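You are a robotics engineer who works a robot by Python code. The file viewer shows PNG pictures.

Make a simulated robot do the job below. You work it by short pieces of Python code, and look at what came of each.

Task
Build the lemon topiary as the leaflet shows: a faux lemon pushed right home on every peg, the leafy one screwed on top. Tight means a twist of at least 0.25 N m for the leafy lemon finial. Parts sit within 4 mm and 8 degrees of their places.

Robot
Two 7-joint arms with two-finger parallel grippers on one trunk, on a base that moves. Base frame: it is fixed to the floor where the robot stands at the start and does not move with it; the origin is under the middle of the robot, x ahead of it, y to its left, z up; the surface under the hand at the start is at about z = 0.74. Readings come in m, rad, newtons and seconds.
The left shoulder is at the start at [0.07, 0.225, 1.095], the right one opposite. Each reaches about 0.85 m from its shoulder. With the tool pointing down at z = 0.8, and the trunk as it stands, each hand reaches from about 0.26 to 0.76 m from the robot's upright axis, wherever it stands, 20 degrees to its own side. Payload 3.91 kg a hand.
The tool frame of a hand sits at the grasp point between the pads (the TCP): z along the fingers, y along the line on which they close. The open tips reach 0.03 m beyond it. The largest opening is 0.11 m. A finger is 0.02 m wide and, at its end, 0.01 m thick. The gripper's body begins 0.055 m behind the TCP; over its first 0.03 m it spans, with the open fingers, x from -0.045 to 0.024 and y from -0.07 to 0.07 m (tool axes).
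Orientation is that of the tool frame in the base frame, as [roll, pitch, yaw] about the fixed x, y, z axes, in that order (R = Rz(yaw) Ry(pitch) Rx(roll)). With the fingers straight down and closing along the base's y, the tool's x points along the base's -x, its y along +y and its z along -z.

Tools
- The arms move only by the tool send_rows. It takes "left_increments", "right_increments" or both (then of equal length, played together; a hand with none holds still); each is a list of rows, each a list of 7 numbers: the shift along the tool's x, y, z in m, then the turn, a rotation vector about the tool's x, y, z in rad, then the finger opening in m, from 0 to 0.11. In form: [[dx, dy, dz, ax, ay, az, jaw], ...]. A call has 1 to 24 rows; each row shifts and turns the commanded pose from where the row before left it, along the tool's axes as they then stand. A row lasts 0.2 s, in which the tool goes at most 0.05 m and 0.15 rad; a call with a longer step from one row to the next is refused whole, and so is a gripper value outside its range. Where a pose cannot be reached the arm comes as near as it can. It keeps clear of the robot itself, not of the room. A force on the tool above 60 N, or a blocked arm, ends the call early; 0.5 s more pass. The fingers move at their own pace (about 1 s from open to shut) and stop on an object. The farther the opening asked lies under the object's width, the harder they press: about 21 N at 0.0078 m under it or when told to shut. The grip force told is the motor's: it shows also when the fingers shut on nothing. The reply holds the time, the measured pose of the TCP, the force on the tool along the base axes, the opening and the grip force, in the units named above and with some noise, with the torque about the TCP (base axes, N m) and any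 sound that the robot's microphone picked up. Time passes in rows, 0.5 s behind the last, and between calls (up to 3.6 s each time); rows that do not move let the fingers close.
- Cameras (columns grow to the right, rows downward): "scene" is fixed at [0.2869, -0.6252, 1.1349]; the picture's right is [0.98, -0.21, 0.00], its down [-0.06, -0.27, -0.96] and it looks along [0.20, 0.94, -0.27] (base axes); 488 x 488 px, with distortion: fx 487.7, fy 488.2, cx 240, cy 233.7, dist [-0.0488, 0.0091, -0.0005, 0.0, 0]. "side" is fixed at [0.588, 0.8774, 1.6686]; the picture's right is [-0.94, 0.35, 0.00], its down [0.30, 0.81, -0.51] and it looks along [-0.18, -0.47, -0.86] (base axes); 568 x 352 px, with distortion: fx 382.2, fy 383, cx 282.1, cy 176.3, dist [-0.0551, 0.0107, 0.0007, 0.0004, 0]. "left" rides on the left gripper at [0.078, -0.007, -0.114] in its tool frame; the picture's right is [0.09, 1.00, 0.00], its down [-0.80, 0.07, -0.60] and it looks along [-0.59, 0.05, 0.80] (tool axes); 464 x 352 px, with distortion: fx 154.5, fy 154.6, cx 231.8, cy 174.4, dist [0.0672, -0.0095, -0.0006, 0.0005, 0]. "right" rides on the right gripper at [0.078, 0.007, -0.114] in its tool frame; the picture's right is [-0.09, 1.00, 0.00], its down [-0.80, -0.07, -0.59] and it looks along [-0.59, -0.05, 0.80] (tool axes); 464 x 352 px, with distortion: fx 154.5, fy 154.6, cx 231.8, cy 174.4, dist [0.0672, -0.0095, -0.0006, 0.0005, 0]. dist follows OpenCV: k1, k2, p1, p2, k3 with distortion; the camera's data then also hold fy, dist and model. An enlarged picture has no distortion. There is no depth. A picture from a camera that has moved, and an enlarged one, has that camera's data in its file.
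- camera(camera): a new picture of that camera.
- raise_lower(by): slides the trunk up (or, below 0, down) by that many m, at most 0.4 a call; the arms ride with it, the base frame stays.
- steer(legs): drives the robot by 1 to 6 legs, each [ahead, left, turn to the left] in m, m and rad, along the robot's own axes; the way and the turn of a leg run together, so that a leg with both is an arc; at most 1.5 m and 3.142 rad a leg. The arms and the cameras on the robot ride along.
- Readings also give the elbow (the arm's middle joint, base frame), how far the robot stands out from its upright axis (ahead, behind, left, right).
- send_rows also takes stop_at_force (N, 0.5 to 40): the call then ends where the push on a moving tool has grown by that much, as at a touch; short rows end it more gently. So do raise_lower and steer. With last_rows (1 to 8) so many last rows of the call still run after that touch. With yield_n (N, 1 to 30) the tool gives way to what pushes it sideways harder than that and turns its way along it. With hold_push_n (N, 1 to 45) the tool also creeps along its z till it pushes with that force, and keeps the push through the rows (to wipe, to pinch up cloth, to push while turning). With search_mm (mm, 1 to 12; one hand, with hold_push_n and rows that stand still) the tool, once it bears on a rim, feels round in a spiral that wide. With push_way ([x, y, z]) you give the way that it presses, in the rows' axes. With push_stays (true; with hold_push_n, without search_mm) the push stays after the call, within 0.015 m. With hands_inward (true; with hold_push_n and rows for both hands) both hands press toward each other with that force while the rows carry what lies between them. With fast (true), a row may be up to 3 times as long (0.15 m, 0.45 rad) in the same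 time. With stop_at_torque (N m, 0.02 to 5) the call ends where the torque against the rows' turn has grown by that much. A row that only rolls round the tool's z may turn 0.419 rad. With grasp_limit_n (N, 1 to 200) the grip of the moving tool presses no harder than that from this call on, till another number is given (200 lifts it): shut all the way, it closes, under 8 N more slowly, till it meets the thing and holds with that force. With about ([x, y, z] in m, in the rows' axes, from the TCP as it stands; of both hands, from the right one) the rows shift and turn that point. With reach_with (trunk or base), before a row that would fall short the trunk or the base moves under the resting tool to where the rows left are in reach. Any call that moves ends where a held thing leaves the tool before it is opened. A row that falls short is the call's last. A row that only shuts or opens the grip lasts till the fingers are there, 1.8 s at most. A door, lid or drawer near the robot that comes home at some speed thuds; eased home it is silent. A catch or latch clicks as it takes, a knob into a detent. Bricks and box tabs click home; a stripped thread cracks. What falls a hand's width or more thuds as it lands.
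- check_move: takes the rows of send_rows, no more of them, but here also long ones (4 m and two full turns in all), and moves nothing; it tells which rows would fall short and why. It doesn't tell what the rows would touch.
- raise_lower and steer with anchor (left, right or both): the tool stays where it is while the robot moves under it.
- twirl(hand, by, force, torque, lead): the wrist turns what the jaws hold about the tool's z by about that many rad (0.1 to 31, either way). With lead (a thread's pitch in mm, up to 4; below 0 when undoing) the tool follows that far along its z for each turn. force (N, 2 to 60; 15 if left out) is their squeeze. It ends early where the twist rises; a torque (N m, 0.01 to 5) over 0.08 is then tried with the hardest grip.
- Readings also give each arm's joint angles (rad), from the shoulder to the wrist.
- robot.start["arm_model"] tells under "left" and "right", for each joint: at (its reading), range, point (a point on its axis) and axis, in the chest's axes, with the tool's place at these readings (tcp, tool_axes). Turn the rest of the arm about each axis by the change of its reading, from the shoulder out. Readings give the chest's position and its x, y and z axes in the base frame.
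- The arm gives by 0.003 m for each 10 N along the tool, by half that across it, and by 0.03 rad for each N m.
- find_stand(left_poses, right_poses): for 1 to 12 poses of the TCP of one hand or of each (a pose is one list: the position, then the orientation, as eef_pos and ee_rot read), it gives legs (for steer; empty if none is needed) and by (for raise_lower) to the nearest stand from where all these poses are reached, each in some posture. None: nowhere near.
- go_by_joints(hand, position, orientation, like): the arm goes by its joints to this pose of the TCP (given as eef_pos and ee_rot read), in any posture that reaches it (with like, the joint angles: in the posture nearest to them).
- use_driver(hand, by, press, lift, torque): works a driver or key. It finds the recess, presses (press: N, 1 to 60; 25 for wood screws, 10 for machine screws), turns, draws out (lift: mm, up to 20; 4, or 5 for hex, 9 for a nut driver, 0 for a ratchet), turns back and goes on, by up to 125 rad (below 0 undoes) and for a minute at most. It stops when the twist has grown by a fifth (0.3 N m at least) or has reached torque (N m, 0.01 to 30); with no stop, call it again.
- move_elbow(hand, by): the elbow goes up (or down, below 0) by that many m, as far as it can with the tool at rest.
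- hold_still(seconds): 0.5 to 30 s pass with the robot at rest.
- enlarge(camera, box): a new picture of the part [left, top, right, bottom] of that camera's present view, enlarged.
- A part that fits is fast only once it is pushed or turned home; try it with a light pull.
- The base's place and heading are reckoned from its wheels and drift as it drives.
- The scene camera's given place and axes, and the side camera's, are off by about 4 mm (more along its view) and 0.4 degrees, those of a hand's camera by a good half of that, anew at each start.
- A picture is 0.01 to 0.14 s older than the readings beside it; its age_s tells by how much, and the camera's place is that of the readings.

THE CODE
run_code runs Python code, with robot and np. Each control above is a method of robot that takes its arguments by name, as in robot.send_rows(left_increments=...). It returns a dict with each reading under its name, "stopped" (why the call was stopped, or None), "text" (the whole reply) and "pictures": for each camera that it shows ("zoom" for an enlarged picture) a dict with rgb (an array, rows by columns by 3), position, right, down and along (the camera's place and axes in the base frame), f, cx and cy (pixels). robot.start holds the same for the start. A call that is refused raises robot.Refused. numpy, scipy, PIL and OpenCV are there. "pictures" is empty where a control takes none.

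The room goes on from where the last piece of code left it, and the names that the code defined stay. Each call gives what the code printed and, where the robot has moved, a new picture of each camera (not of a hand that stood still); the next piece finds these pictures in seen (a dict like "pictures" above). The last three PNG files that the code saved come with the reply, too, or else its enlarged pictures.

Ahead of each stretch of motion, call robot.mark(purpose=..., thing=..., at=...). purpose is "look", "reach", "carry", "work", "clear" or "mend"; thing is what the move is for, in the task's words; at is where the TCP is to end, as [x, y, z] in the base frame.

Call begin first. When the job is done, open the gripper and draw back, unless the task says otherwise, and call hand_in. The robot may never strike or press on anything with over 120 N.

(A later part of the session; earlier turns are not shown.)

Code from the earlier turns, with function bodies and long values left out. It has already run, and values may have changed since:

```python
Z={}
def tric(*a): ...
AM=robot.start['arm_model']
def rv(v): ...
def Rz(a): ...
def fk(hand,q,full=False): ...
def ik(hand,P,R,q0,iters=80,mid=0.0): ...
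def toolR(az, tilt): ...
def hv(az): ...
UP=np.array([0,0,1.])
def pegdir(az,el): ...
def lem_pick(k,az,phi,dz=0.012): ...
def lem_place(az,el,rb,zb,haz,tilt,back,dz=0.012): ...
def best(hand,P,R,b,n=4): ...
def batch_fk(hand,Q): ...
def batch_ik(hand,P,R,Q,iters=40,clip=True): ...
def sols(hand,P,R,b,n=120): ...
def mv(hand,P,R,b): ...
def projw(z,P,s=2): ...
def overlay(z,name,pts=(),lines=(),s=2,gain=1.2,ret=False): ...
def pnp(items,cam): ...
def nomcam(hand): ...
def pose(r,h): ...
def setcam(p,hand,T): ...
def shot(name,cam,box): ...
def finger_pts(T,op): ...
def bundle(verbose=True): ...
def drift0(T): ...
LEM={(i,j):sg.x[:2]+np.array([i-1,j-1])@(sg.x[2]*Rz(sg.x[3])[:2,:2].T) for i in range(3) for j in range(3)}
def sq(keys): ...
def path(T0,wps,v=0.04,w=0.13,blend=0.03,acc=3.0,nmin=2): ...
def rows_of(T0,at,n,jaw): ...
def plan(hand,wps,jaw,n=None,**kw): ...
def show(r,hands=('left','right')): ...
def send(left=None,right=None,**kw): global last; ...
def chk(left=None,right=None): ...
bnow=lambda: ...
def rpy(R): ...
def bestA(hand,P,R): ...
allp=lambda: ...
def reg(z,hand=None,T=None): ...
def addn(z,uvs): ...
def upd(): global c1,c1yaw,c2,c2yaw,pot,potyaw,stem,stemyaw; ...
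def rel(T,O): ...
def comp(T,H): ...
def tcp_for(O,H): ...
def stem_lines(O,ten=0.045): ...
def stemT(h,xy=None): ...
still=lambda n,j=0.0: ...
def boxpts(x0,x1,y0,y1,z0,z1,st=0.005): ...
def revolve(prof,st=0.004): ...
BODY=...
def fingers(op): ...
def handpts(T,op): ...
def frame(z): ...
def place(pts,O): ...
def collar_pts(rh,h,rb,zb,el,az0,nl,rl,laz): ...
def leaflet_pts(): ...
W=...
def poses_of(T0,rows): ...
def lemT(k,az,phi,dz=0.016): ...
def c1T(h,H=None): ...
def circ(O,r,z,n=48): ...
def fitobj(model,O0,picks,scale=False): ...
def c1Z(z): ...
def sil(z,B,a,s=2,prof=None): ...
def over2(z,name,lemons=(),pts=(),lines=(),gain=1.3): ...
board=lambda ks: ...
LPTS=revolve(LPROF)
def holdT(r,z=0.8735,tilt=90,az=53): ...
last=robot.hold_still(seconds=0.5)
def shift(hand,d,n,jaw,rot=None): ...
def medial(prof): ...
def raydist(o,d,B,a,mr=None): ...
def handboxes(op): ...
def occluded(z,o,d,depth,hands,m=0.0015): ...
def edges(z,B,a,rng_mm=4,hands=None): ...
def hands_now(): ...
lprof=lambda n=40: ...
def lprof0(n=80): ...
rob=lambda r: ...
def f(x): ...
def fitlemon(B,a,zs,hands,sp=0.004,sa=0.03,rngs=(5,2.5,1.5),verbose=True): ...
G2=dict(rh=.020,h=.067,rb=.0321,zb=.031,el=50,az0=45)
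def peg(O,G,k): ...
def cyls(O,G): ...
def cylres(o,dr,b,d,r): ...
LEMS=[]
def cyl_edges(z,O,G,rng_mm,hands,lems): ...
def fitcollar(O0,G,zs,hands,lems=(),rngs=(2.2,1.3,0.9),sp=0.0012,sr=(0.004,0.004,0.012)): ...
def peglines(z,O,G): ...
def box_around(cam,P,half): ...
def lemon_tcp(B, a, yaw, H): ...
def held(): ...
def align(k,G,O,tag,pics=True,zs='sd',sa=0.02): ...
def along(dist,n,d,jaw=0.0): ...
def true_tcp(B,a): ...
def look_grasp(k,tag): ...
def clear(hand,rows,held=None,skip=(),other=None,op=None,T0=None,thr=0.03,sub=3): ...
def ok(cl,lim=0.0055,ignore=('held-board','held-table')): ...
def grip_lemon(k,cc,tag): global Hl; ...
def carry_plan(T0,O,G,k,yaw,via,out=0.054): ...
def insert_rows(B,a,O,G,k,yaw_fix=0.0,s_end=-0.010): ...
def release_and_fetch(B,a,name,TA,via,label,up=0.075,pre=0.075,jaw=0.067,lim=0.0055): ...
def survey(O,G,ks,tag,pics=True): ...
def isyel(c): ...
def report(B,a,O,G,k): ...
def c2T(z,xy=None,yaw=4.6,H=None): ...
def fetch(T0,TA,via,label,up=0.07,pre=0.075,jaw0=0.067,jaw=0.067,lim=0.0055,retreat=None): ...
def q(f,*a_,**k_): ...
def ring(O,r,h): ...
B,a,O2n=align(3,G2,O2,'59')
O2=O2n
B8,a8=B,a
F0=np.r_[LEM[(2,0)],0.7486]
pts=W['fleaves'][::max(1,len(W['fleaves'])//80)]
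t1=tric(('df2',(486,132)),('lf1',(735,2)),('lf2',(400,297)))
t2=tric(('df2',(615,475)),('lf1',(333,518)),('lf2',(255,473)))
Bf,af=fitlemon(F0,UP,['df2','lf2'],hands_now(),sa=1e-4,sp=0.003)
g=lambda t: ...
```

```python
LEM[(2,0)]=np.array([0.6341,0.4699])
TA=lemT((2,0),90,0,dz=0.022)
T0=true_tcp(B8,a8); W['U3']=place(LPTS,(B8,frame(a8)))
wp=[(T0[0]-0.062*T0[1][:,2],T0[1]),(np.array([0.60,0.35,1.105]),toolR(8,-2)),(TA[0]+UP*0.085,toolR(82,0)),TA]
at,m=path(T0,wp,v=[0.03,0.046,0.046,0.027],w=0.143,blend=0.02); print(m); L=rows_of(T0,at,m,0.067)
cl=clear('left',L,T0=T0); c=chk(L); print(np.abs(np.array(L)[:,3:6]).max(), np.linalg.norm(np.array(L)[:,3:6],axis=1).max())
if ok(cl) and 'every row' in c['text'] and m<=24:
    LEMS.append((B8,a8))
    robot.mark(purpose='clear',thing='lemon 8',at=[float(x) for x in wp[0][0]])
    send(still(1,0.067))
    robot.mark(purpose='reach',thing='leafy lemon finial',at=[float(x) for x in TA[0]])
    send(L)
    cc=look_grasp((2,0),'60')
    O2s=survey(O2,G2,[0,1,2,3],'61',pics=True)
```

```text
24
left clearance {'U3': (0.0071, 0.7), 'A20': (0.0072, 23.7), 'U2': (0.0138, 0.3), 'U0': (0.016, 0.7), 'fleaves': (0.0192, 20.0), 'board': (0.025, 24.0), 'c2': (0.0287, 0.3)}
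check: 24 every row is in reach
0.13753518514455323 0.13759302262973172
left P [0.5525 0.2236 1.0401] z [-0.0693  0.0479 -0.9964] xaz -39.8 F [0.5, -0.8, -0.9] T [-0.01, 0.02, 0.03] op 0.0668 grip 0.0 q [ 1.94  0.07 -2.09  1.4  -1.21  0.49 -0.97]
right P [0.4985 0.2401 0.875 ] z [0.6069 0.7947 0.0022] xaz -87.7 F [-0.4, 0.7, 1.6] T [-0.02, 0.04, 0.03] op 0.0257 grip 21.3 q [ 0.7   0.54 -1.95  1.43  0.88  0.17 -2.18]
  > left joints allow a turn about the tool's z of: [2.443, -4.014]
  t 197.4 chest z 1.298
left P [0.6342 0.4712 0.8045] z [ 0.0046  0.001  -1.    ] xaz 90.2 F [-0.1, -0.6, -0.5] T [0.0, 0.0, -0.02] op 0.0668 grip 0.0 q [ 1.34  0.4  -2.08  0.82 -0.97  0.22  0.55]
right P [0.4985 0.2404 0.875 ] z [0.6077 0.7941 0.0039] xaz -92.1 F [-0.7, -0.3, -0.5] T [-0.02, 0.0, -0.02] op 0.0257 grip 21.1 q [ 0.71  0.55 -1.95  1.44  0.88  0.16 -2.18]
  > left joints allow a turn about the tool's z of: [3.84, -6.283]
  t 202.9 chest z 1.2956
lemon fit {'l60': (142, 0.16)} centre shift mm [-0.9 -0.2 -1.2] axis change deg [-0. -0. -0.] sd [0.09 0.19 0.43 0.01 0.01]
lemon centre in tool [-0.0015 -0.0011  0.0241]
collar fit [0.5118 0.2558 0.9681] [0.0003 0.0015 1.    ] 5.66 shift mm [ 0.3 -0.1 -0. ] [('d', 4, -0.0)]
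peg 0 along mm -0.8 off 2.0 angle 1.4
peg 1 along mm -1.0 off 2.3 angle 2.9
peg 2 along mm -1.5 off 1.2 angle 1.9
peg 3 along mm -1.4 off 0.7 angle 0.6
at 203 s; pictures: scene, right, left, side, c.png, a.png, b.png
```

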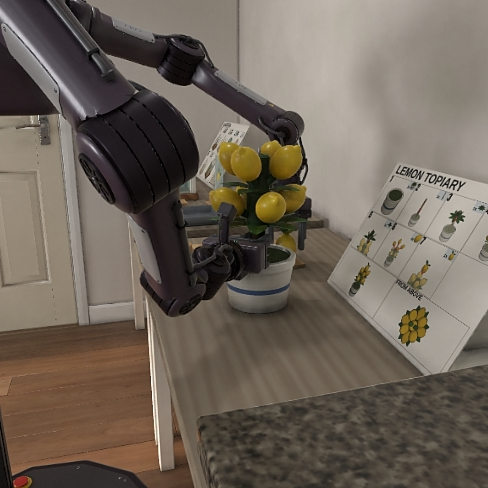

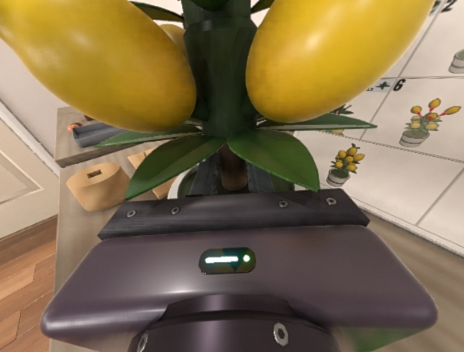

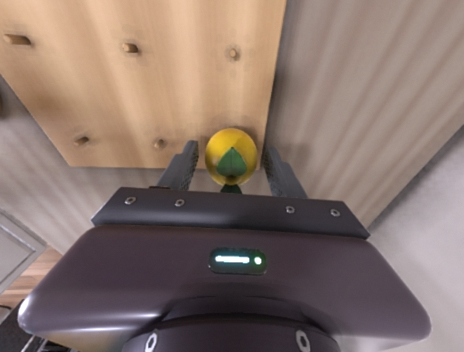

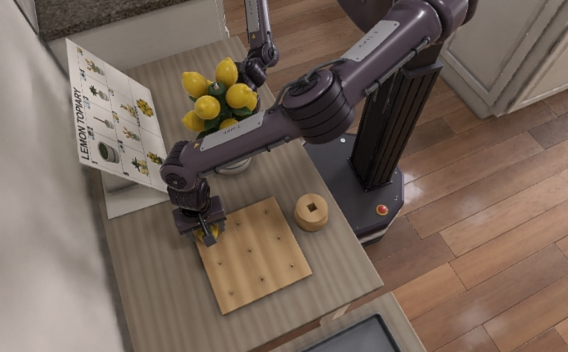

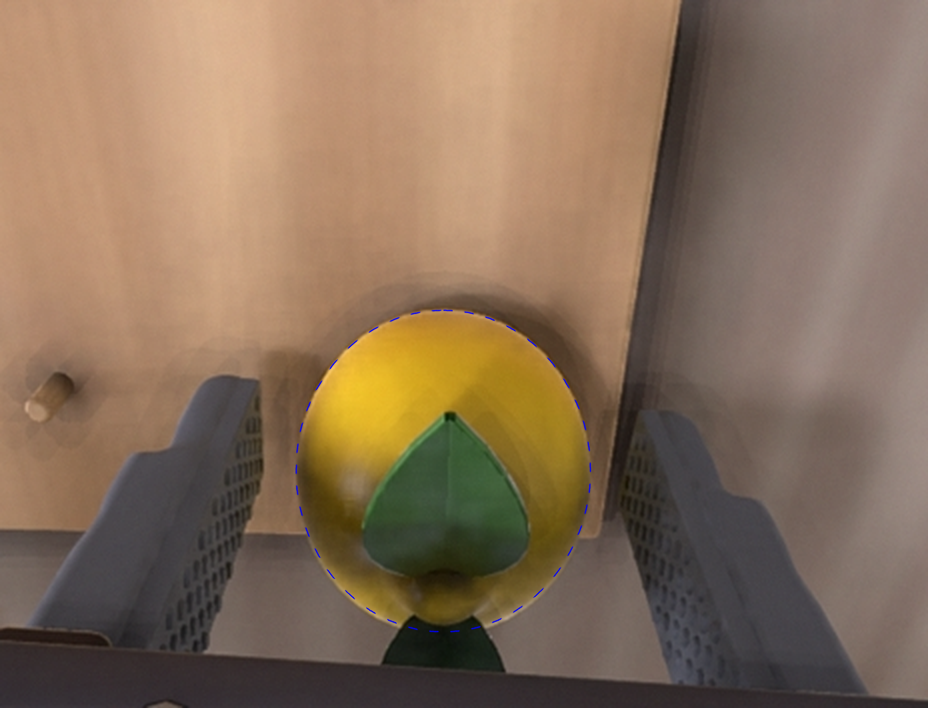

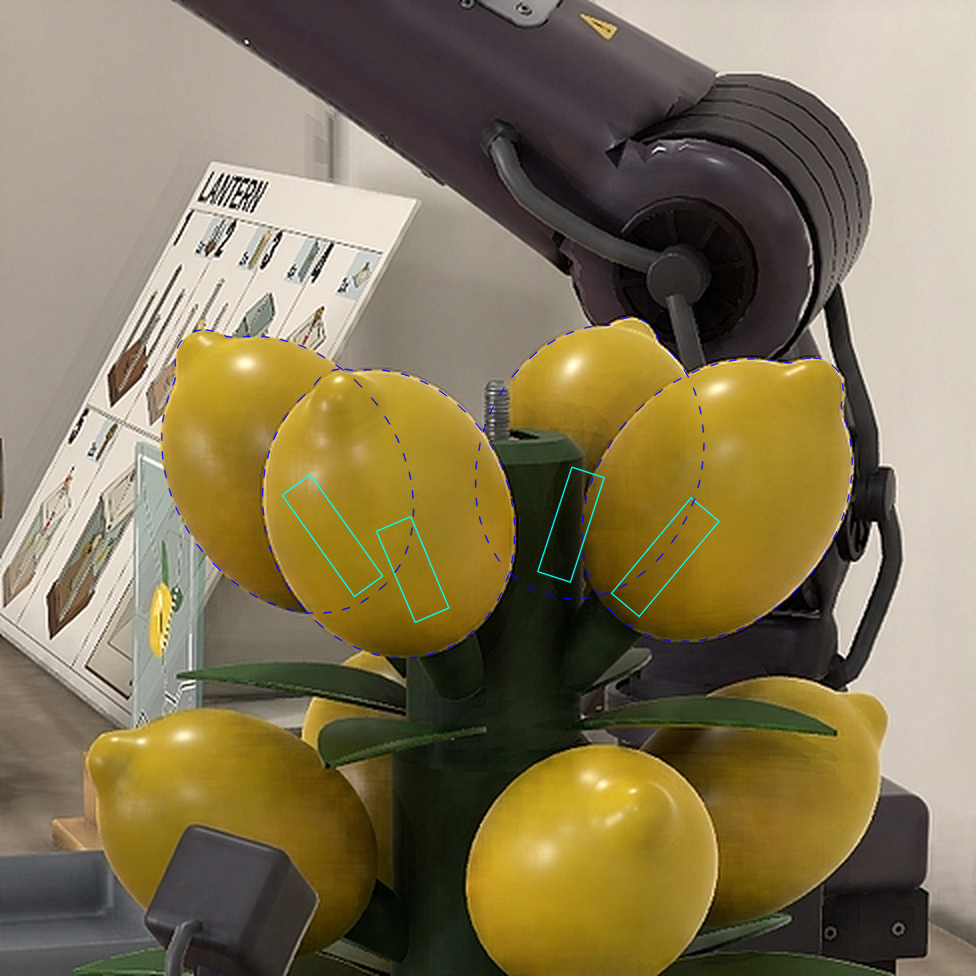

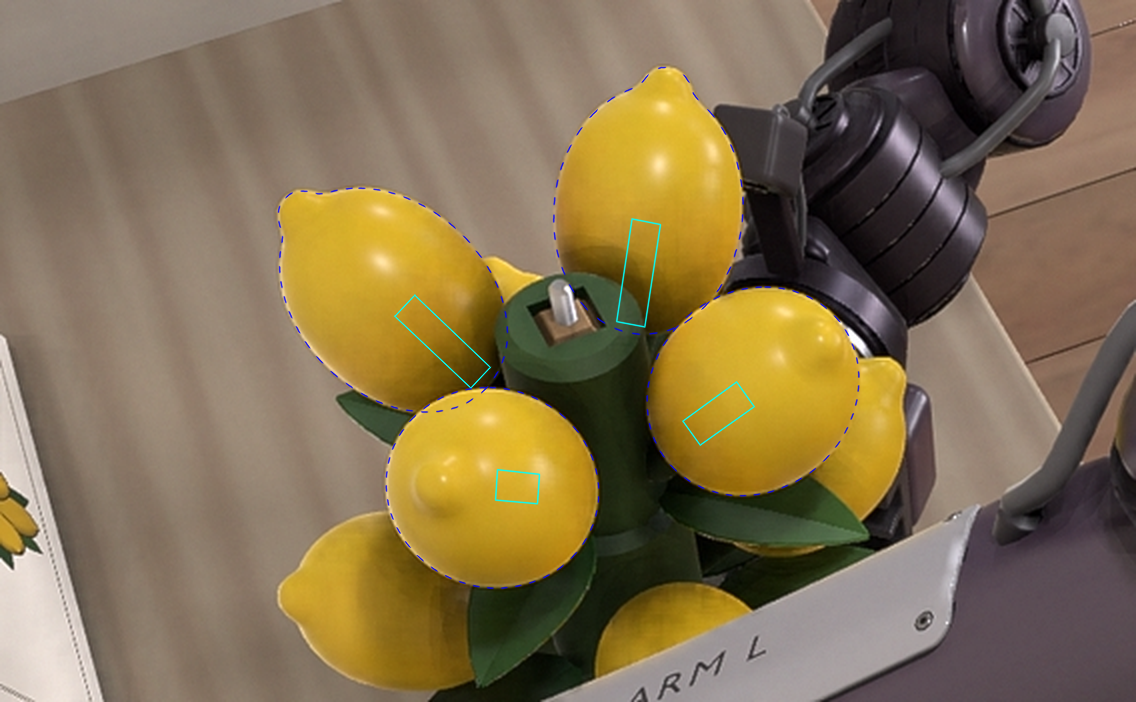

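```python
ST=np.array([0.5121,0.2562,1.0467])
shot('s62','scene',box_around('scene',ST,0.035)); shot('d62','side',box_around('side',ST-UP*0.006,0.03))
overlay('s62','a',[ST],gain=1.4); overlay('d62','b',[ST],gain=1.4)
send([[-0.0013,-0.0005,0.001,0,0,0,0.06]]+still(1))
shot('l63','left',[150,70,320,200]); Bq,aq=fitlemon(np.r_[LEM[(2,0)],0.7486],UP,['l63'],hands_now(),sa=1e-4,sp=0.003); over2('l63','c',[(Bq,aq)])
Hl=rel(pose(last,'left'),(Bq,np.eye(3))); print('in hand',Hl[0]+0.033*Hl[1][:,2],Hl[1][:,2])
```

```text
left P [0.635  0.4694 0.804 ] z [-0.0006 -0.     -1.    ] xaz 90.1 F [-0.5, 0.3, 0.6] T [0.0, 0.05, -0.02] op 0.051 grip 21.8 q [ 1.34  0.39 -2.08  0.82 -0.97  0.22  0.55]
right P [0.4985 0.2404 0.875 ] z [0.6085 0.7935 0.004 ] xaz -93.4 F [-0.1, -1.1, 0.4] T [-0.02, -0.01, -0.03] op 0.0257 grip 20.7 q [ 0.71  0.55 -1.95  1.44  0.88  0.16 -2.18]
  > left joints allow a turn about the tool's z of: [3.84, -6.283]
  t 204.2 chest z 1.2956
lemon fit {'l63': (87, 0.08)} centre shift mm [ 0.1  0.8 -0.6] axis change deg [-0. -0. -0.] sd [0.12 0.2  0.43 0.01 0.01]
in hand [ 0.0013 -0.0007  0.023 ] [ 0.     -0.0006 -1.    ]
at 204 s; pictures: scene, left, side, a.png, b.png, c.png
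```

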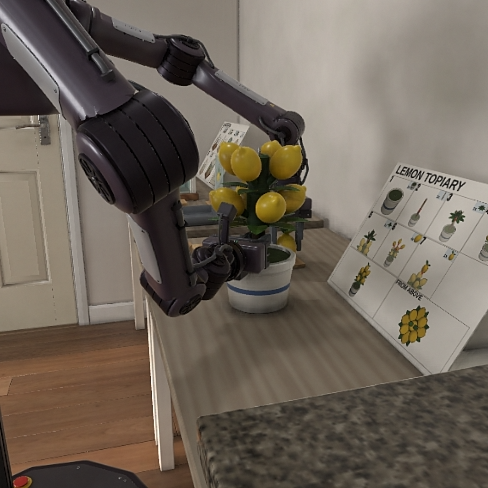

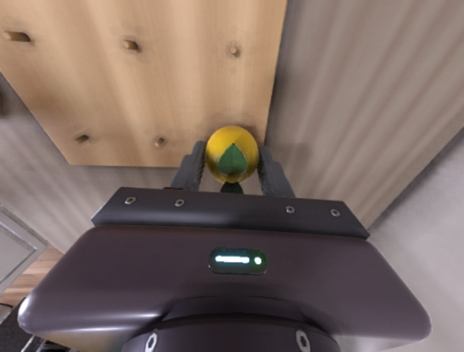

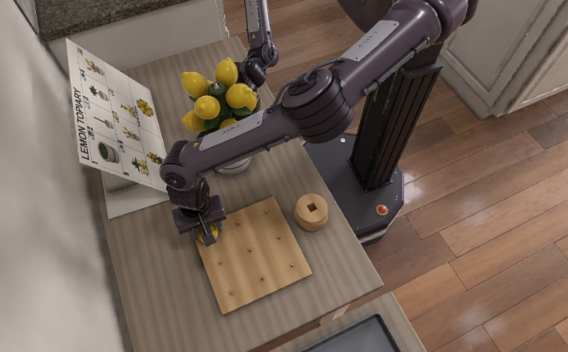

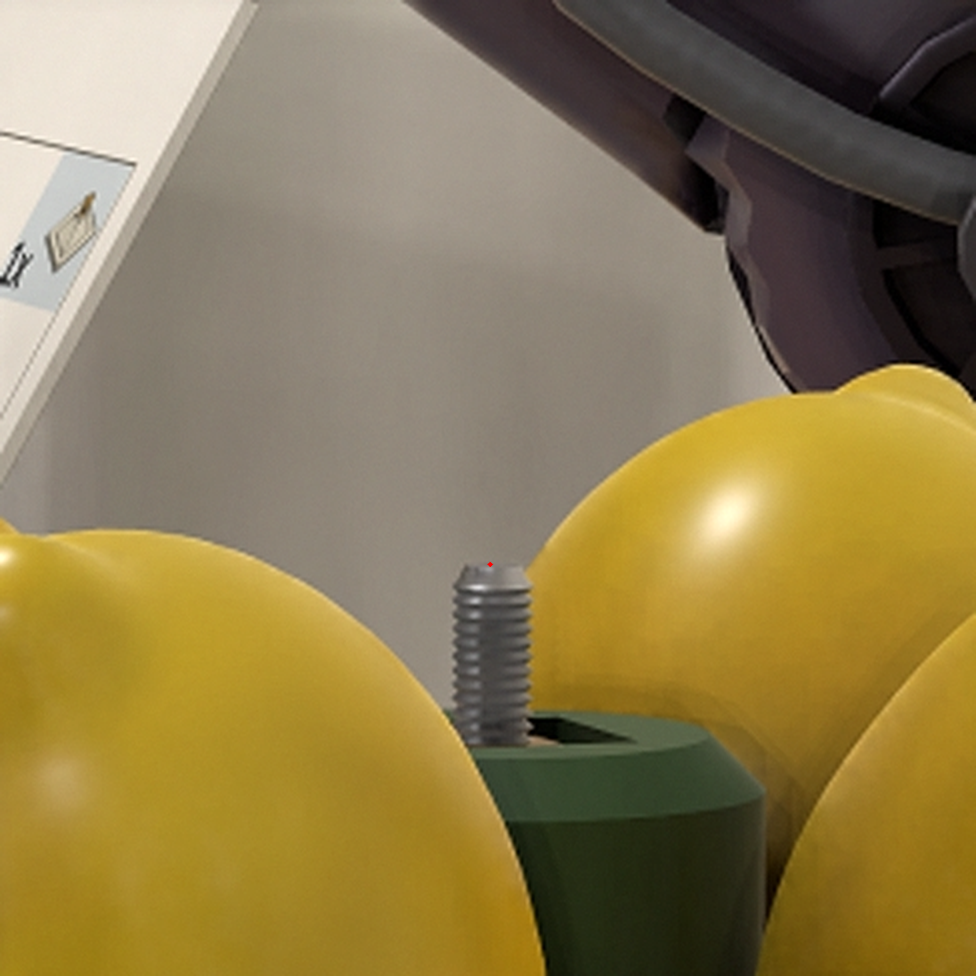

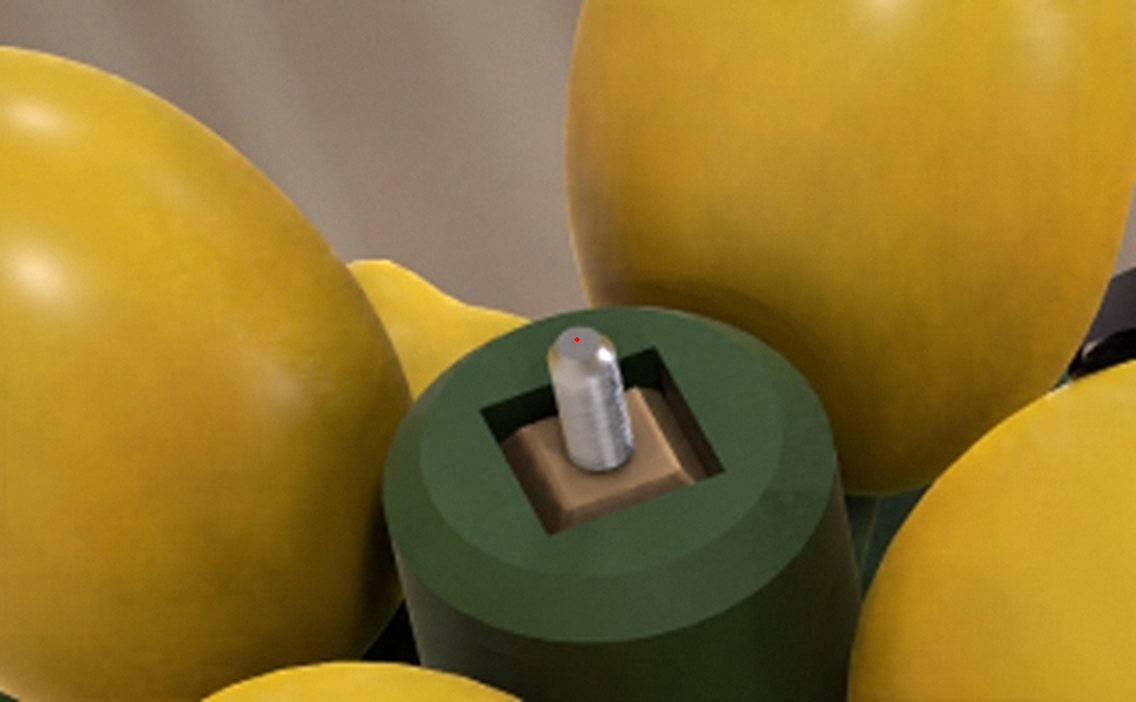

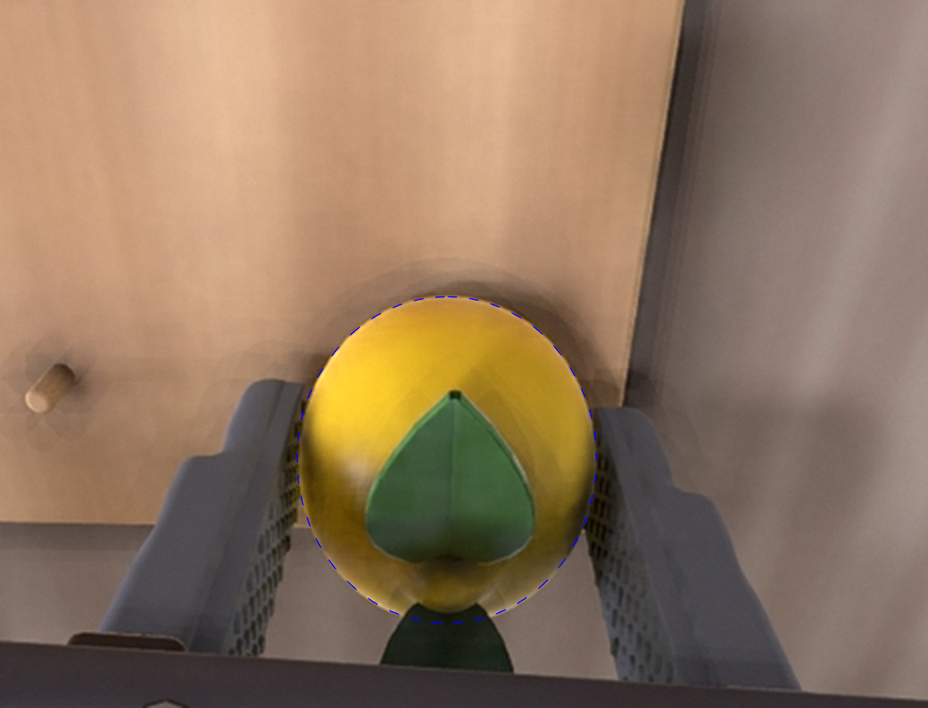

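```python
ST=tric(('s62',(493,566)),('d62',(579,343))); print(ST)
W.pop('A20'); FL=W.pop('fleaves')-np.r_[0.6344,0.4696,0.7486]; FPTS=np.vstack([LPTS,FL])
T=pose(last,'left'); Tt=(T[0]+np.r_[LEM[(2,0)],0.7486]-Bq,T[1])
Tf=lambda P,yaw:lemon_tcp(np.array(P),UP,yaw,Hl)
wp=[(Tt[0]+UP*0.05,Tt[1]),Tf([0.59,0.39,1.02],48),Tf([0.545,0.305,1.085],68),Tf(ST+UP*0.032,77),Tf(ST+UP*0.005,78)]
at,m=path(Tt,wp,v=[0.02,0.044,0.04,0.03,0.012],blend=0.02); L=rows_of(Tt,at,m,0.0)
cl=clear('left',L,held=(FPTS,Hl),op=0.052,T0=Tt); c=chk(L)
# swept room for the strokes with the finial home
Th=Tf([ST[0],ST[1],1.0335],78)
for op in (0.052,0.086): clear('left',[[0,0,0,0,0,0.2,op]]*32,T0=Th,sub=1)
if ok(cl,ignore=('held-board','held-table','held-stem')) and 'every row' in c['text'] and m<=23:
    robot.mark(purpose='carry',thing='leafy lemon finial',at=[float(x) for x in Tf(ST,78)[0]])
    send(L+still(1))
    Bh,ah=held()
    shot('s64','scene',box_around('scene',ST+UP*0.025,0.06)); shot('d64','side',box_around('side',ST+UP*0.015,0.06)); shot('l64','left',[150,70,320,200])
    for z,nm in (('s64','a'),('d64','b'),('l64','c')): over2(z,nm,[(Bh,ah)],[ST,Bh],gain=1.5)
```

```text
[0.5122 0.2564 1.0465]
left clearance {'held-board': (0.0015, 0.3), 'held-stem': (0.0048, 20.0), 'held-table': (0.0096, 0.3), 'held-U0': (0.0132, 13.0), 'held-c2': (0.0162, 20.0), 'U0': (0.0174, 12.0), 'held-U3': (0.0242, 20.0), 'held-U1': (0.0243, 20.0), 'held-U2': (0.0244, 20.0), 'board': (0.027, 0.3), 'U2': (0.0294, 20.0)}
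check: 20 every row is in reach
left clearance {'U3': (0.0114, 9.0), 'U0': (0.0122, 1.0), 'U1': (0.0124, 9.0), 'U2': (0.0128, 1.0), 'c2': (0.0248, 5.0), 'stem': (0.0254, 22.0)}
left clearance {'U3': (0.006, 11.0), 'U1': (0.0066, 27.0), 'U2': (0.0068, 19.0), 'U0': (0.0069, 17.0)}
left P [0.5094 0.2554 1.1052] z [ 0.0039  0.009  -1.    ] xaz 168.2 F [0.1, 0.5, -0.7] T [0.03, 0.02, -0.01] op 0.051 grip 20.6 q [ 2.12  0.3  -2.02  1.76 -1.21  0.46  2.79]
right P [0.4986 0.2404 0.875 ] z [0.6077 0.7941 0.0024] xaz -95.5 F [-0.3, 0.2, 1.2] T [-0.02, -0.01, 0.02] op 0.0257 grip 20.9 q [ 0.7   0.54 -1.95  1.42  0.88  0.17 -2.17]
  > left joints allow a turn about the tool's z of: [6.109, -0.175]
  t 208.5 chest z 1.3003
at 209 s; pictures: scene, left, side, a.png, b.png, c.png
```

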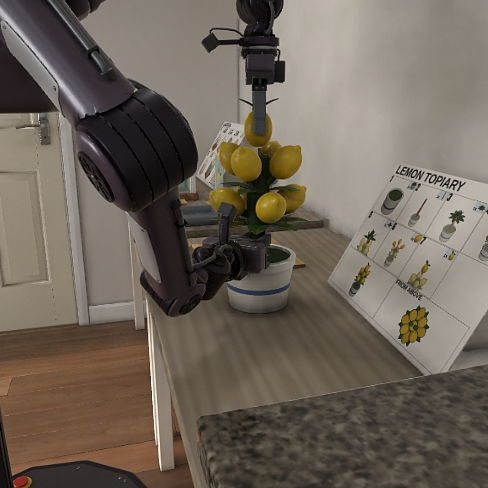

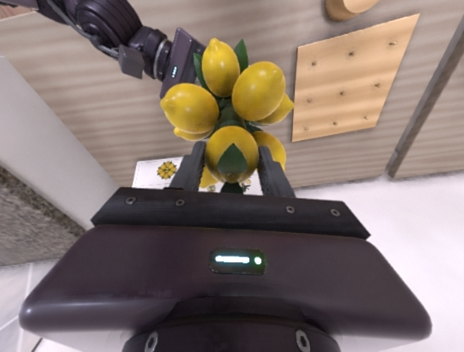

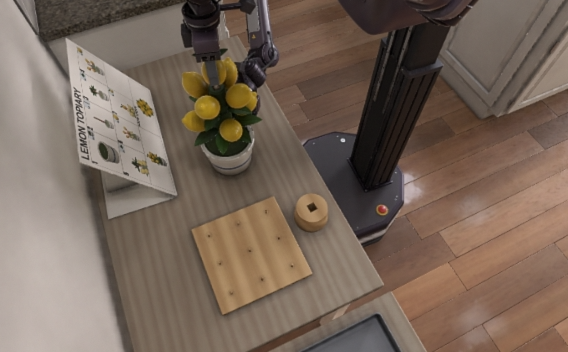

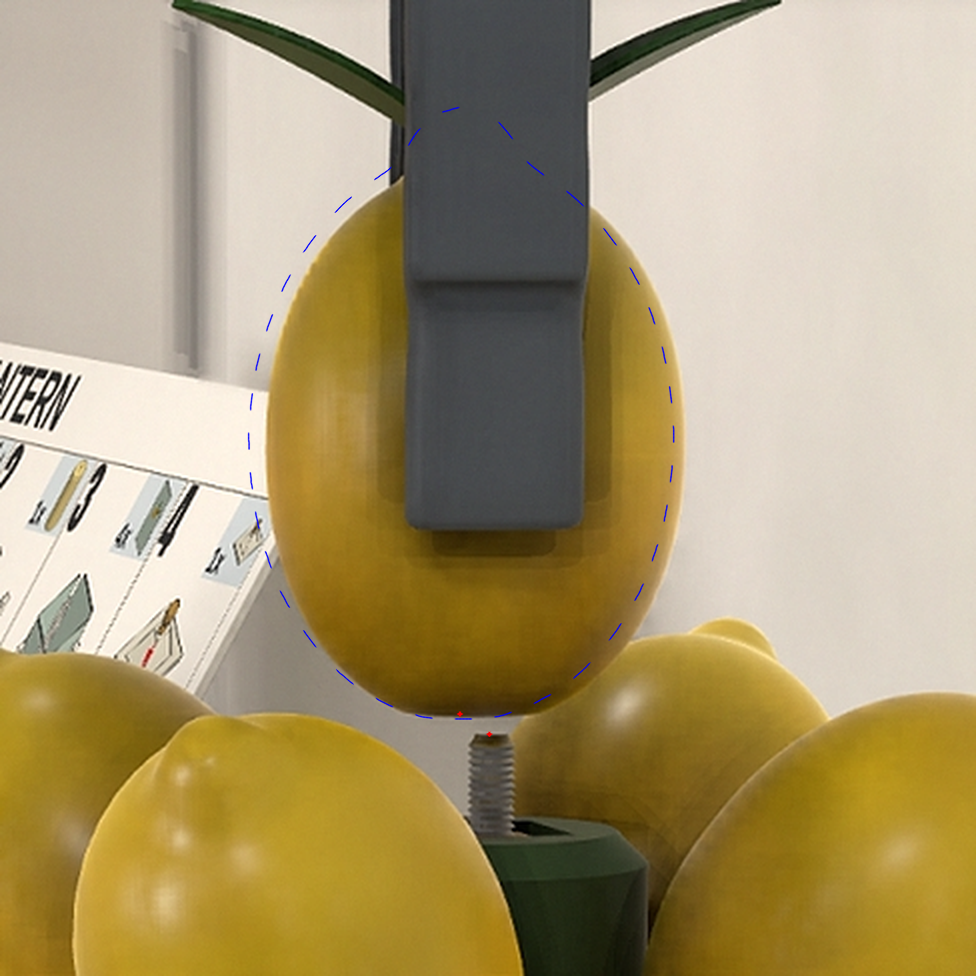

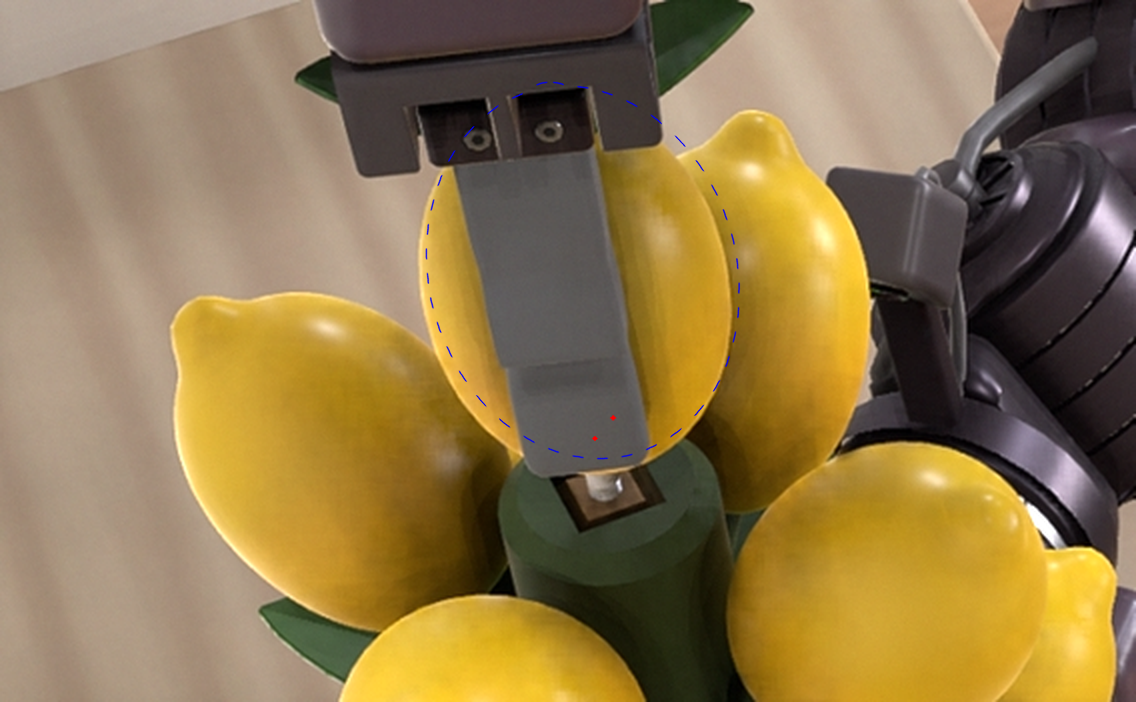

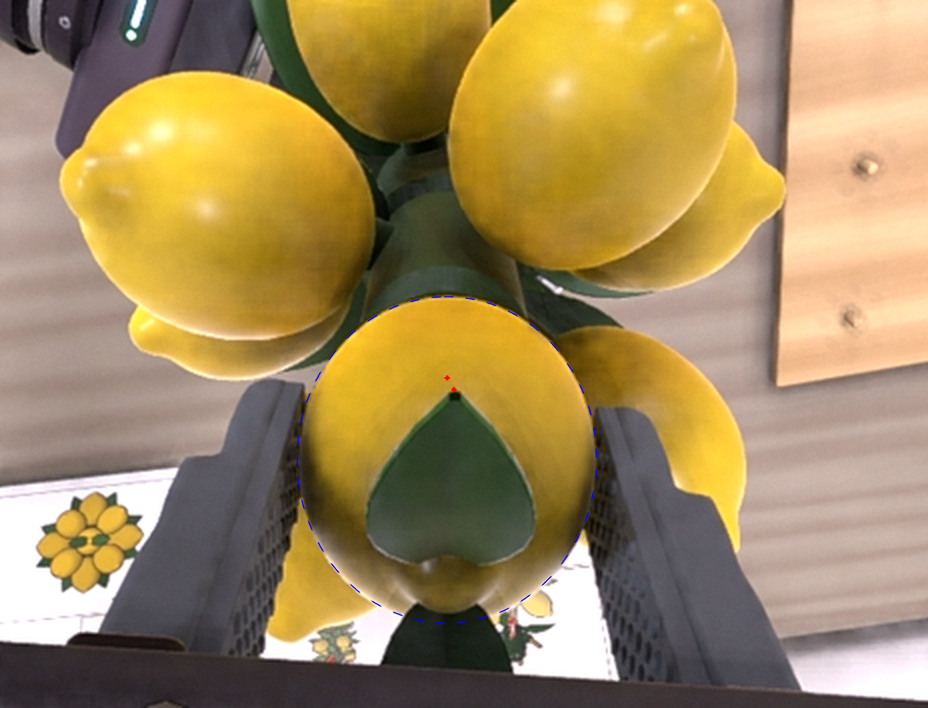

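```python
Bq,aq=fitlemon(Bh+np.array([0.0018,0.001,0]),ah,['s64','d64'],hands_now(),sa=0.02,sp=0.002); print(Bq,aq,Bq-ST)
T=pose(last,'left')
ax=lambda P:[P-UP*0.05,P+UP*0.0]
for z,nm in (('s64','a'),('d64','b')): over2(z,nm,[(Bq,aq)],[ST,Bq],[(ring((np.r_[ST[:2],0.9681],np.eye(3)),0.02,0.063),(255,0,0)),(ring((np.r_[ST[:2],0.9681],np.eye(3)),0.003,0.0655),(255,0,0))],gain=1.5)
shot('l65','left',[195,95,270,160])
over2('l65','c',[(Bh,ah)],[],[(ring((np.r_[ST[:2],0.9681],np.eye(3)),0.02,h),(255,0,0)) for h in (0.063,0.03,0.0)],gain=1.8)
```

```text
lemon fit {'s64': (110, 0.15), 'd64': (26, 0.22)} centre shift mm [ 0.4  1.3 -0.8] axis change deg [ 0.3 -0.3 -0. ] sd [0.15 0.49 0.16 0.66 1.1 ]
[0.5102 0.2579 1.0484] [ 0.0006 -0.0145  0.9999] [-0.002   0.0015  0.0019]
at 209 s; pictures: a.png, b.png, c.png
```

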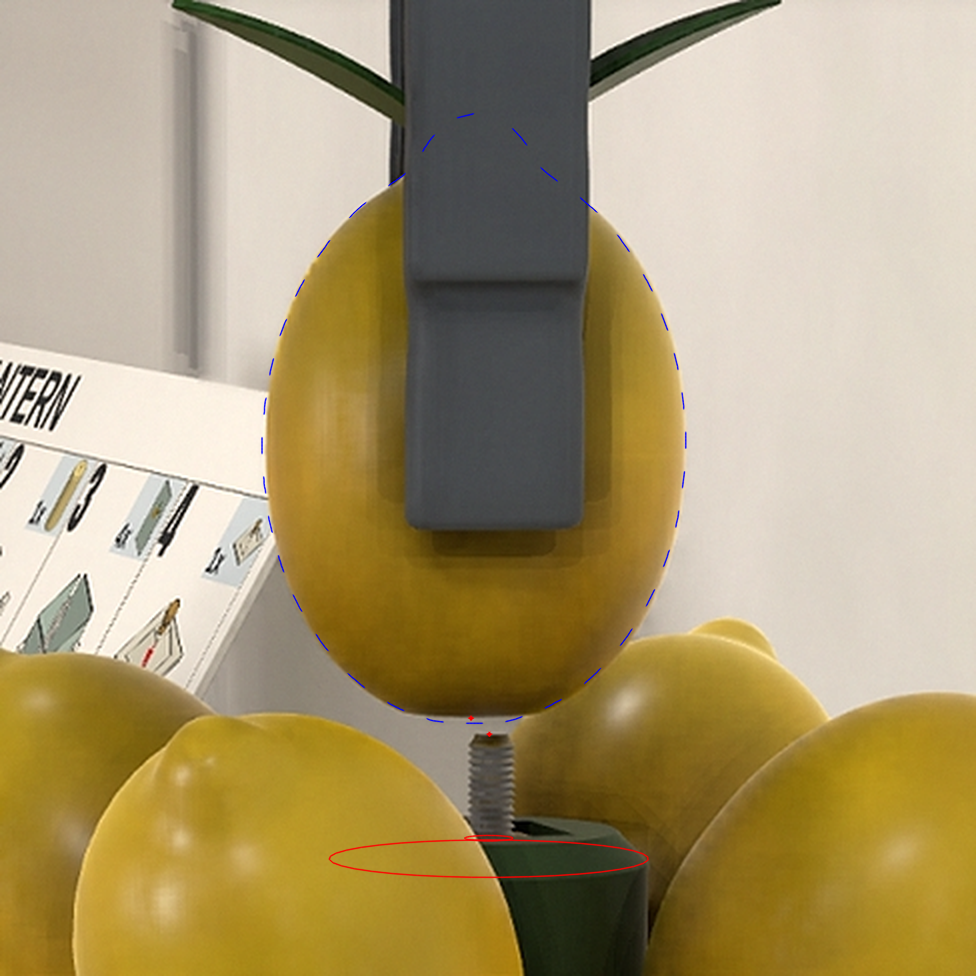

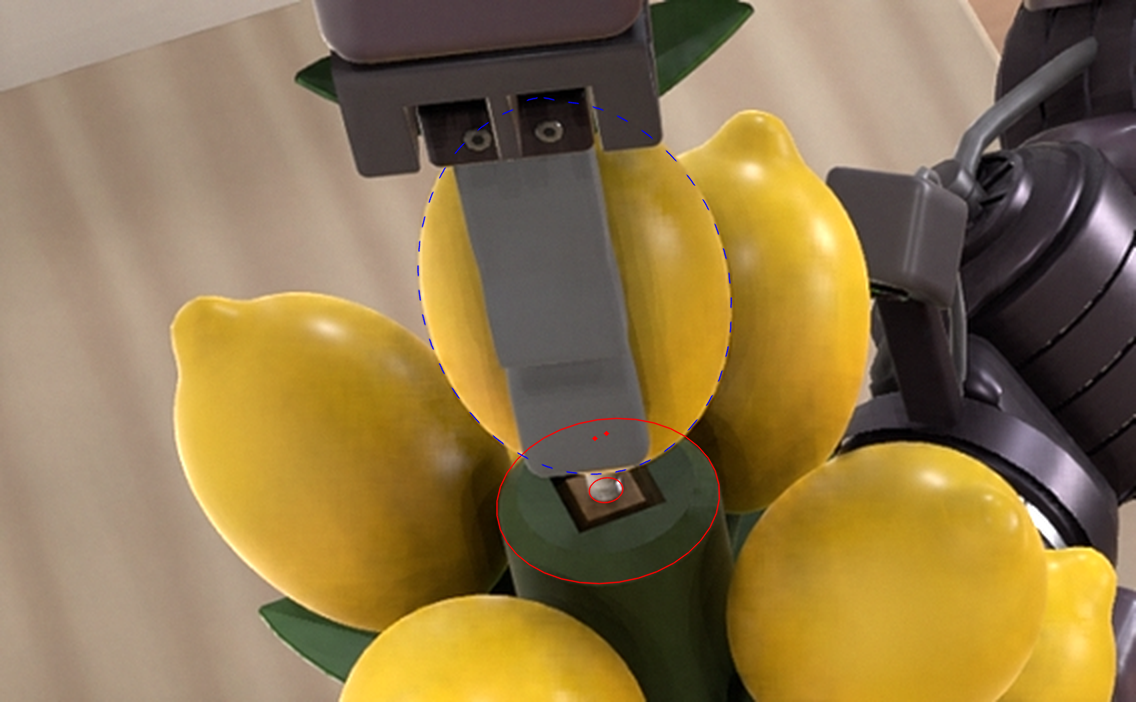

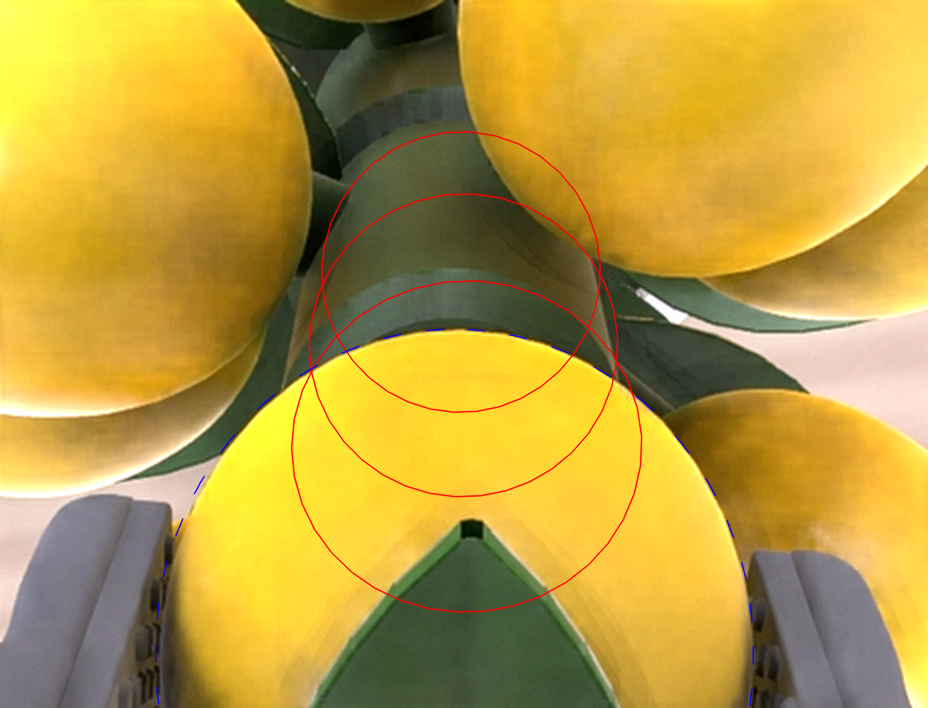

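```python
T=pose(last,'left'); Rm=T[1]
r0=[float(x) for x in Rm.T@np.array([0.002,-0.0007,0])]+[0,0,0,0.0]
rows=[r0,[0,0,0.0005,0,0,0,0.0]]+[[0,0,0.0015,0,0,0,0.0]]*11
robot.mark(purpose='work',thing='leafy lemon finial onto the screw',at=[0.5122,0.2564,1.095])
send(rows,stop_at_force=4)
print(last['text'])
def fin_look(tag):
    shot('s'+tag,'scene',box_around('scene',ST+UP*0.02,0.055)); shot('d'+tag,'side',box_around('side',ST+UP*0.015,0.06))
    Bh,ah=held(); Bq,aq=fitlemon(np.r_[ST[:2],Bh[2]-0.0008],UP,['s'+tag,'d'+tag],hands_now(),sa=0.02,sp=0.002); print('bottom',Bq,aq,'rel screw tip mm',np.round((Bq-ST)*1000,1))
    for z,nm in (('s'+tag,'a'),('d'+tag,'b')): over2(z,nm,[(Bq,aq)],[ST,Bq],[(ring((np.r_[ST[:2],0.9681],np.eye(3)),0.02,0.063),(255,0,0))],gain=1.5)
    return Bq,aq
Bq,aq=fin_look('66')
```

```text
STOPPED: stopped in row 11 (left hand): the force on the tool changed by as much as was asked; the commanded pose now lies on the row's line, as far along as the tool got
left P [0.513  0.2565 1.0946] z [ 0.0045  0.0068 -1.    ] xaz 168.2 F [0.3, 0.6, -0.6] T [0.02, 0.02, 0.0] op 0.051 grip 21.1 q [ 2.1   0.29 -2.02  1.75 -1.2   0.44  2.79]
right P [0.4986 0.2402 0.875 ] z [0.6077 0.7941 0.0035] xaz -103.0 F [0.0, -0.1, -0.1] T [-0.03, -0.03, 0.01] op 0.0257 grip 21.3 q [ 0.7   0.54 -1.95  1.42  0.89  0.17 -2.17]
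  > left joints allow a turn about the tool's z of: [6.109, -0.175]
  > stopped in row 11 (left hand): the force on the tool changed by as much as was asked; the commanded pose now lies on the row's line, as far along as the tool got
  t 211.2 chest z 1.3003
clock: 211.2
left_eef_pos: [0.513, 0.2565, 1.0946]
left_ee_rot: [3.134, 0.003, 2.935]
left_wrist_force: [0.3, 0.6, -0.6]
left_wrist_torque: [0.02, 0.02, 0.0]
left_opening: 0.051
left_finger_force: 21.1
left_joint angles: [2.1, 0.291, -2.023, 1.754, -1.201, 0.435, 2.791]
left_elbow: [0.3766, 0.5032, 1.4375]
right_eef_pos: [0.4986, 0.2402, 0.875]
right_ee_rot: [-0.426, -1.567, -1.798]
right_wrist_force: [0.0, -0.1, -0.1]
right_wrist_torque: [-0.03, -0.03, 0.01]
right_opening: 0.0257
right_finger_force: 21.3
right_joint angles: [0.7, 0.541, -1.951, 1.424, 0.887, 0.168, -2.175]
right_elbow: [0.2873, -0.1559, 1.0899]
left joints allow a turn about the tool's z of: [6.109, -0.175]
trunk travel left (down, up): [-0.795, 0.145]
robot x, y, heading: [0.0508, 0.2068, -0.001]
stands out: [0.511, 0.265, 0.362, 0.442]
chest position: [0.0534, 0.2062, 1.3003]
chest axes: [[1.0, 0.004, -0.0041], [-0.004, 1.0, 0.0003], [0.0041, -0.0003, 1.0]]
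stopped in row 11 (left hand): the force on the tool changed by as much as was asked; the commanded pose now lies on the row's line, as far along as the tool got
lemon fit {'s66': (86, 0.15), 'd66': (21, 0.11)} centre shift mm [ 0.3  0.4 -0.2] axis change deg [ 0.1  0.  -0. ] sd [0.15 0.43 0.21 0.75 1.11]
bottom [0.5124 0.2568 1.0376] [0.0026 0.0001 1.    ] rel screw tip mm [ 0.2  0.4 -8.9]
at 211 s; pictures: scene, right, left, side, a.png, b.png
```

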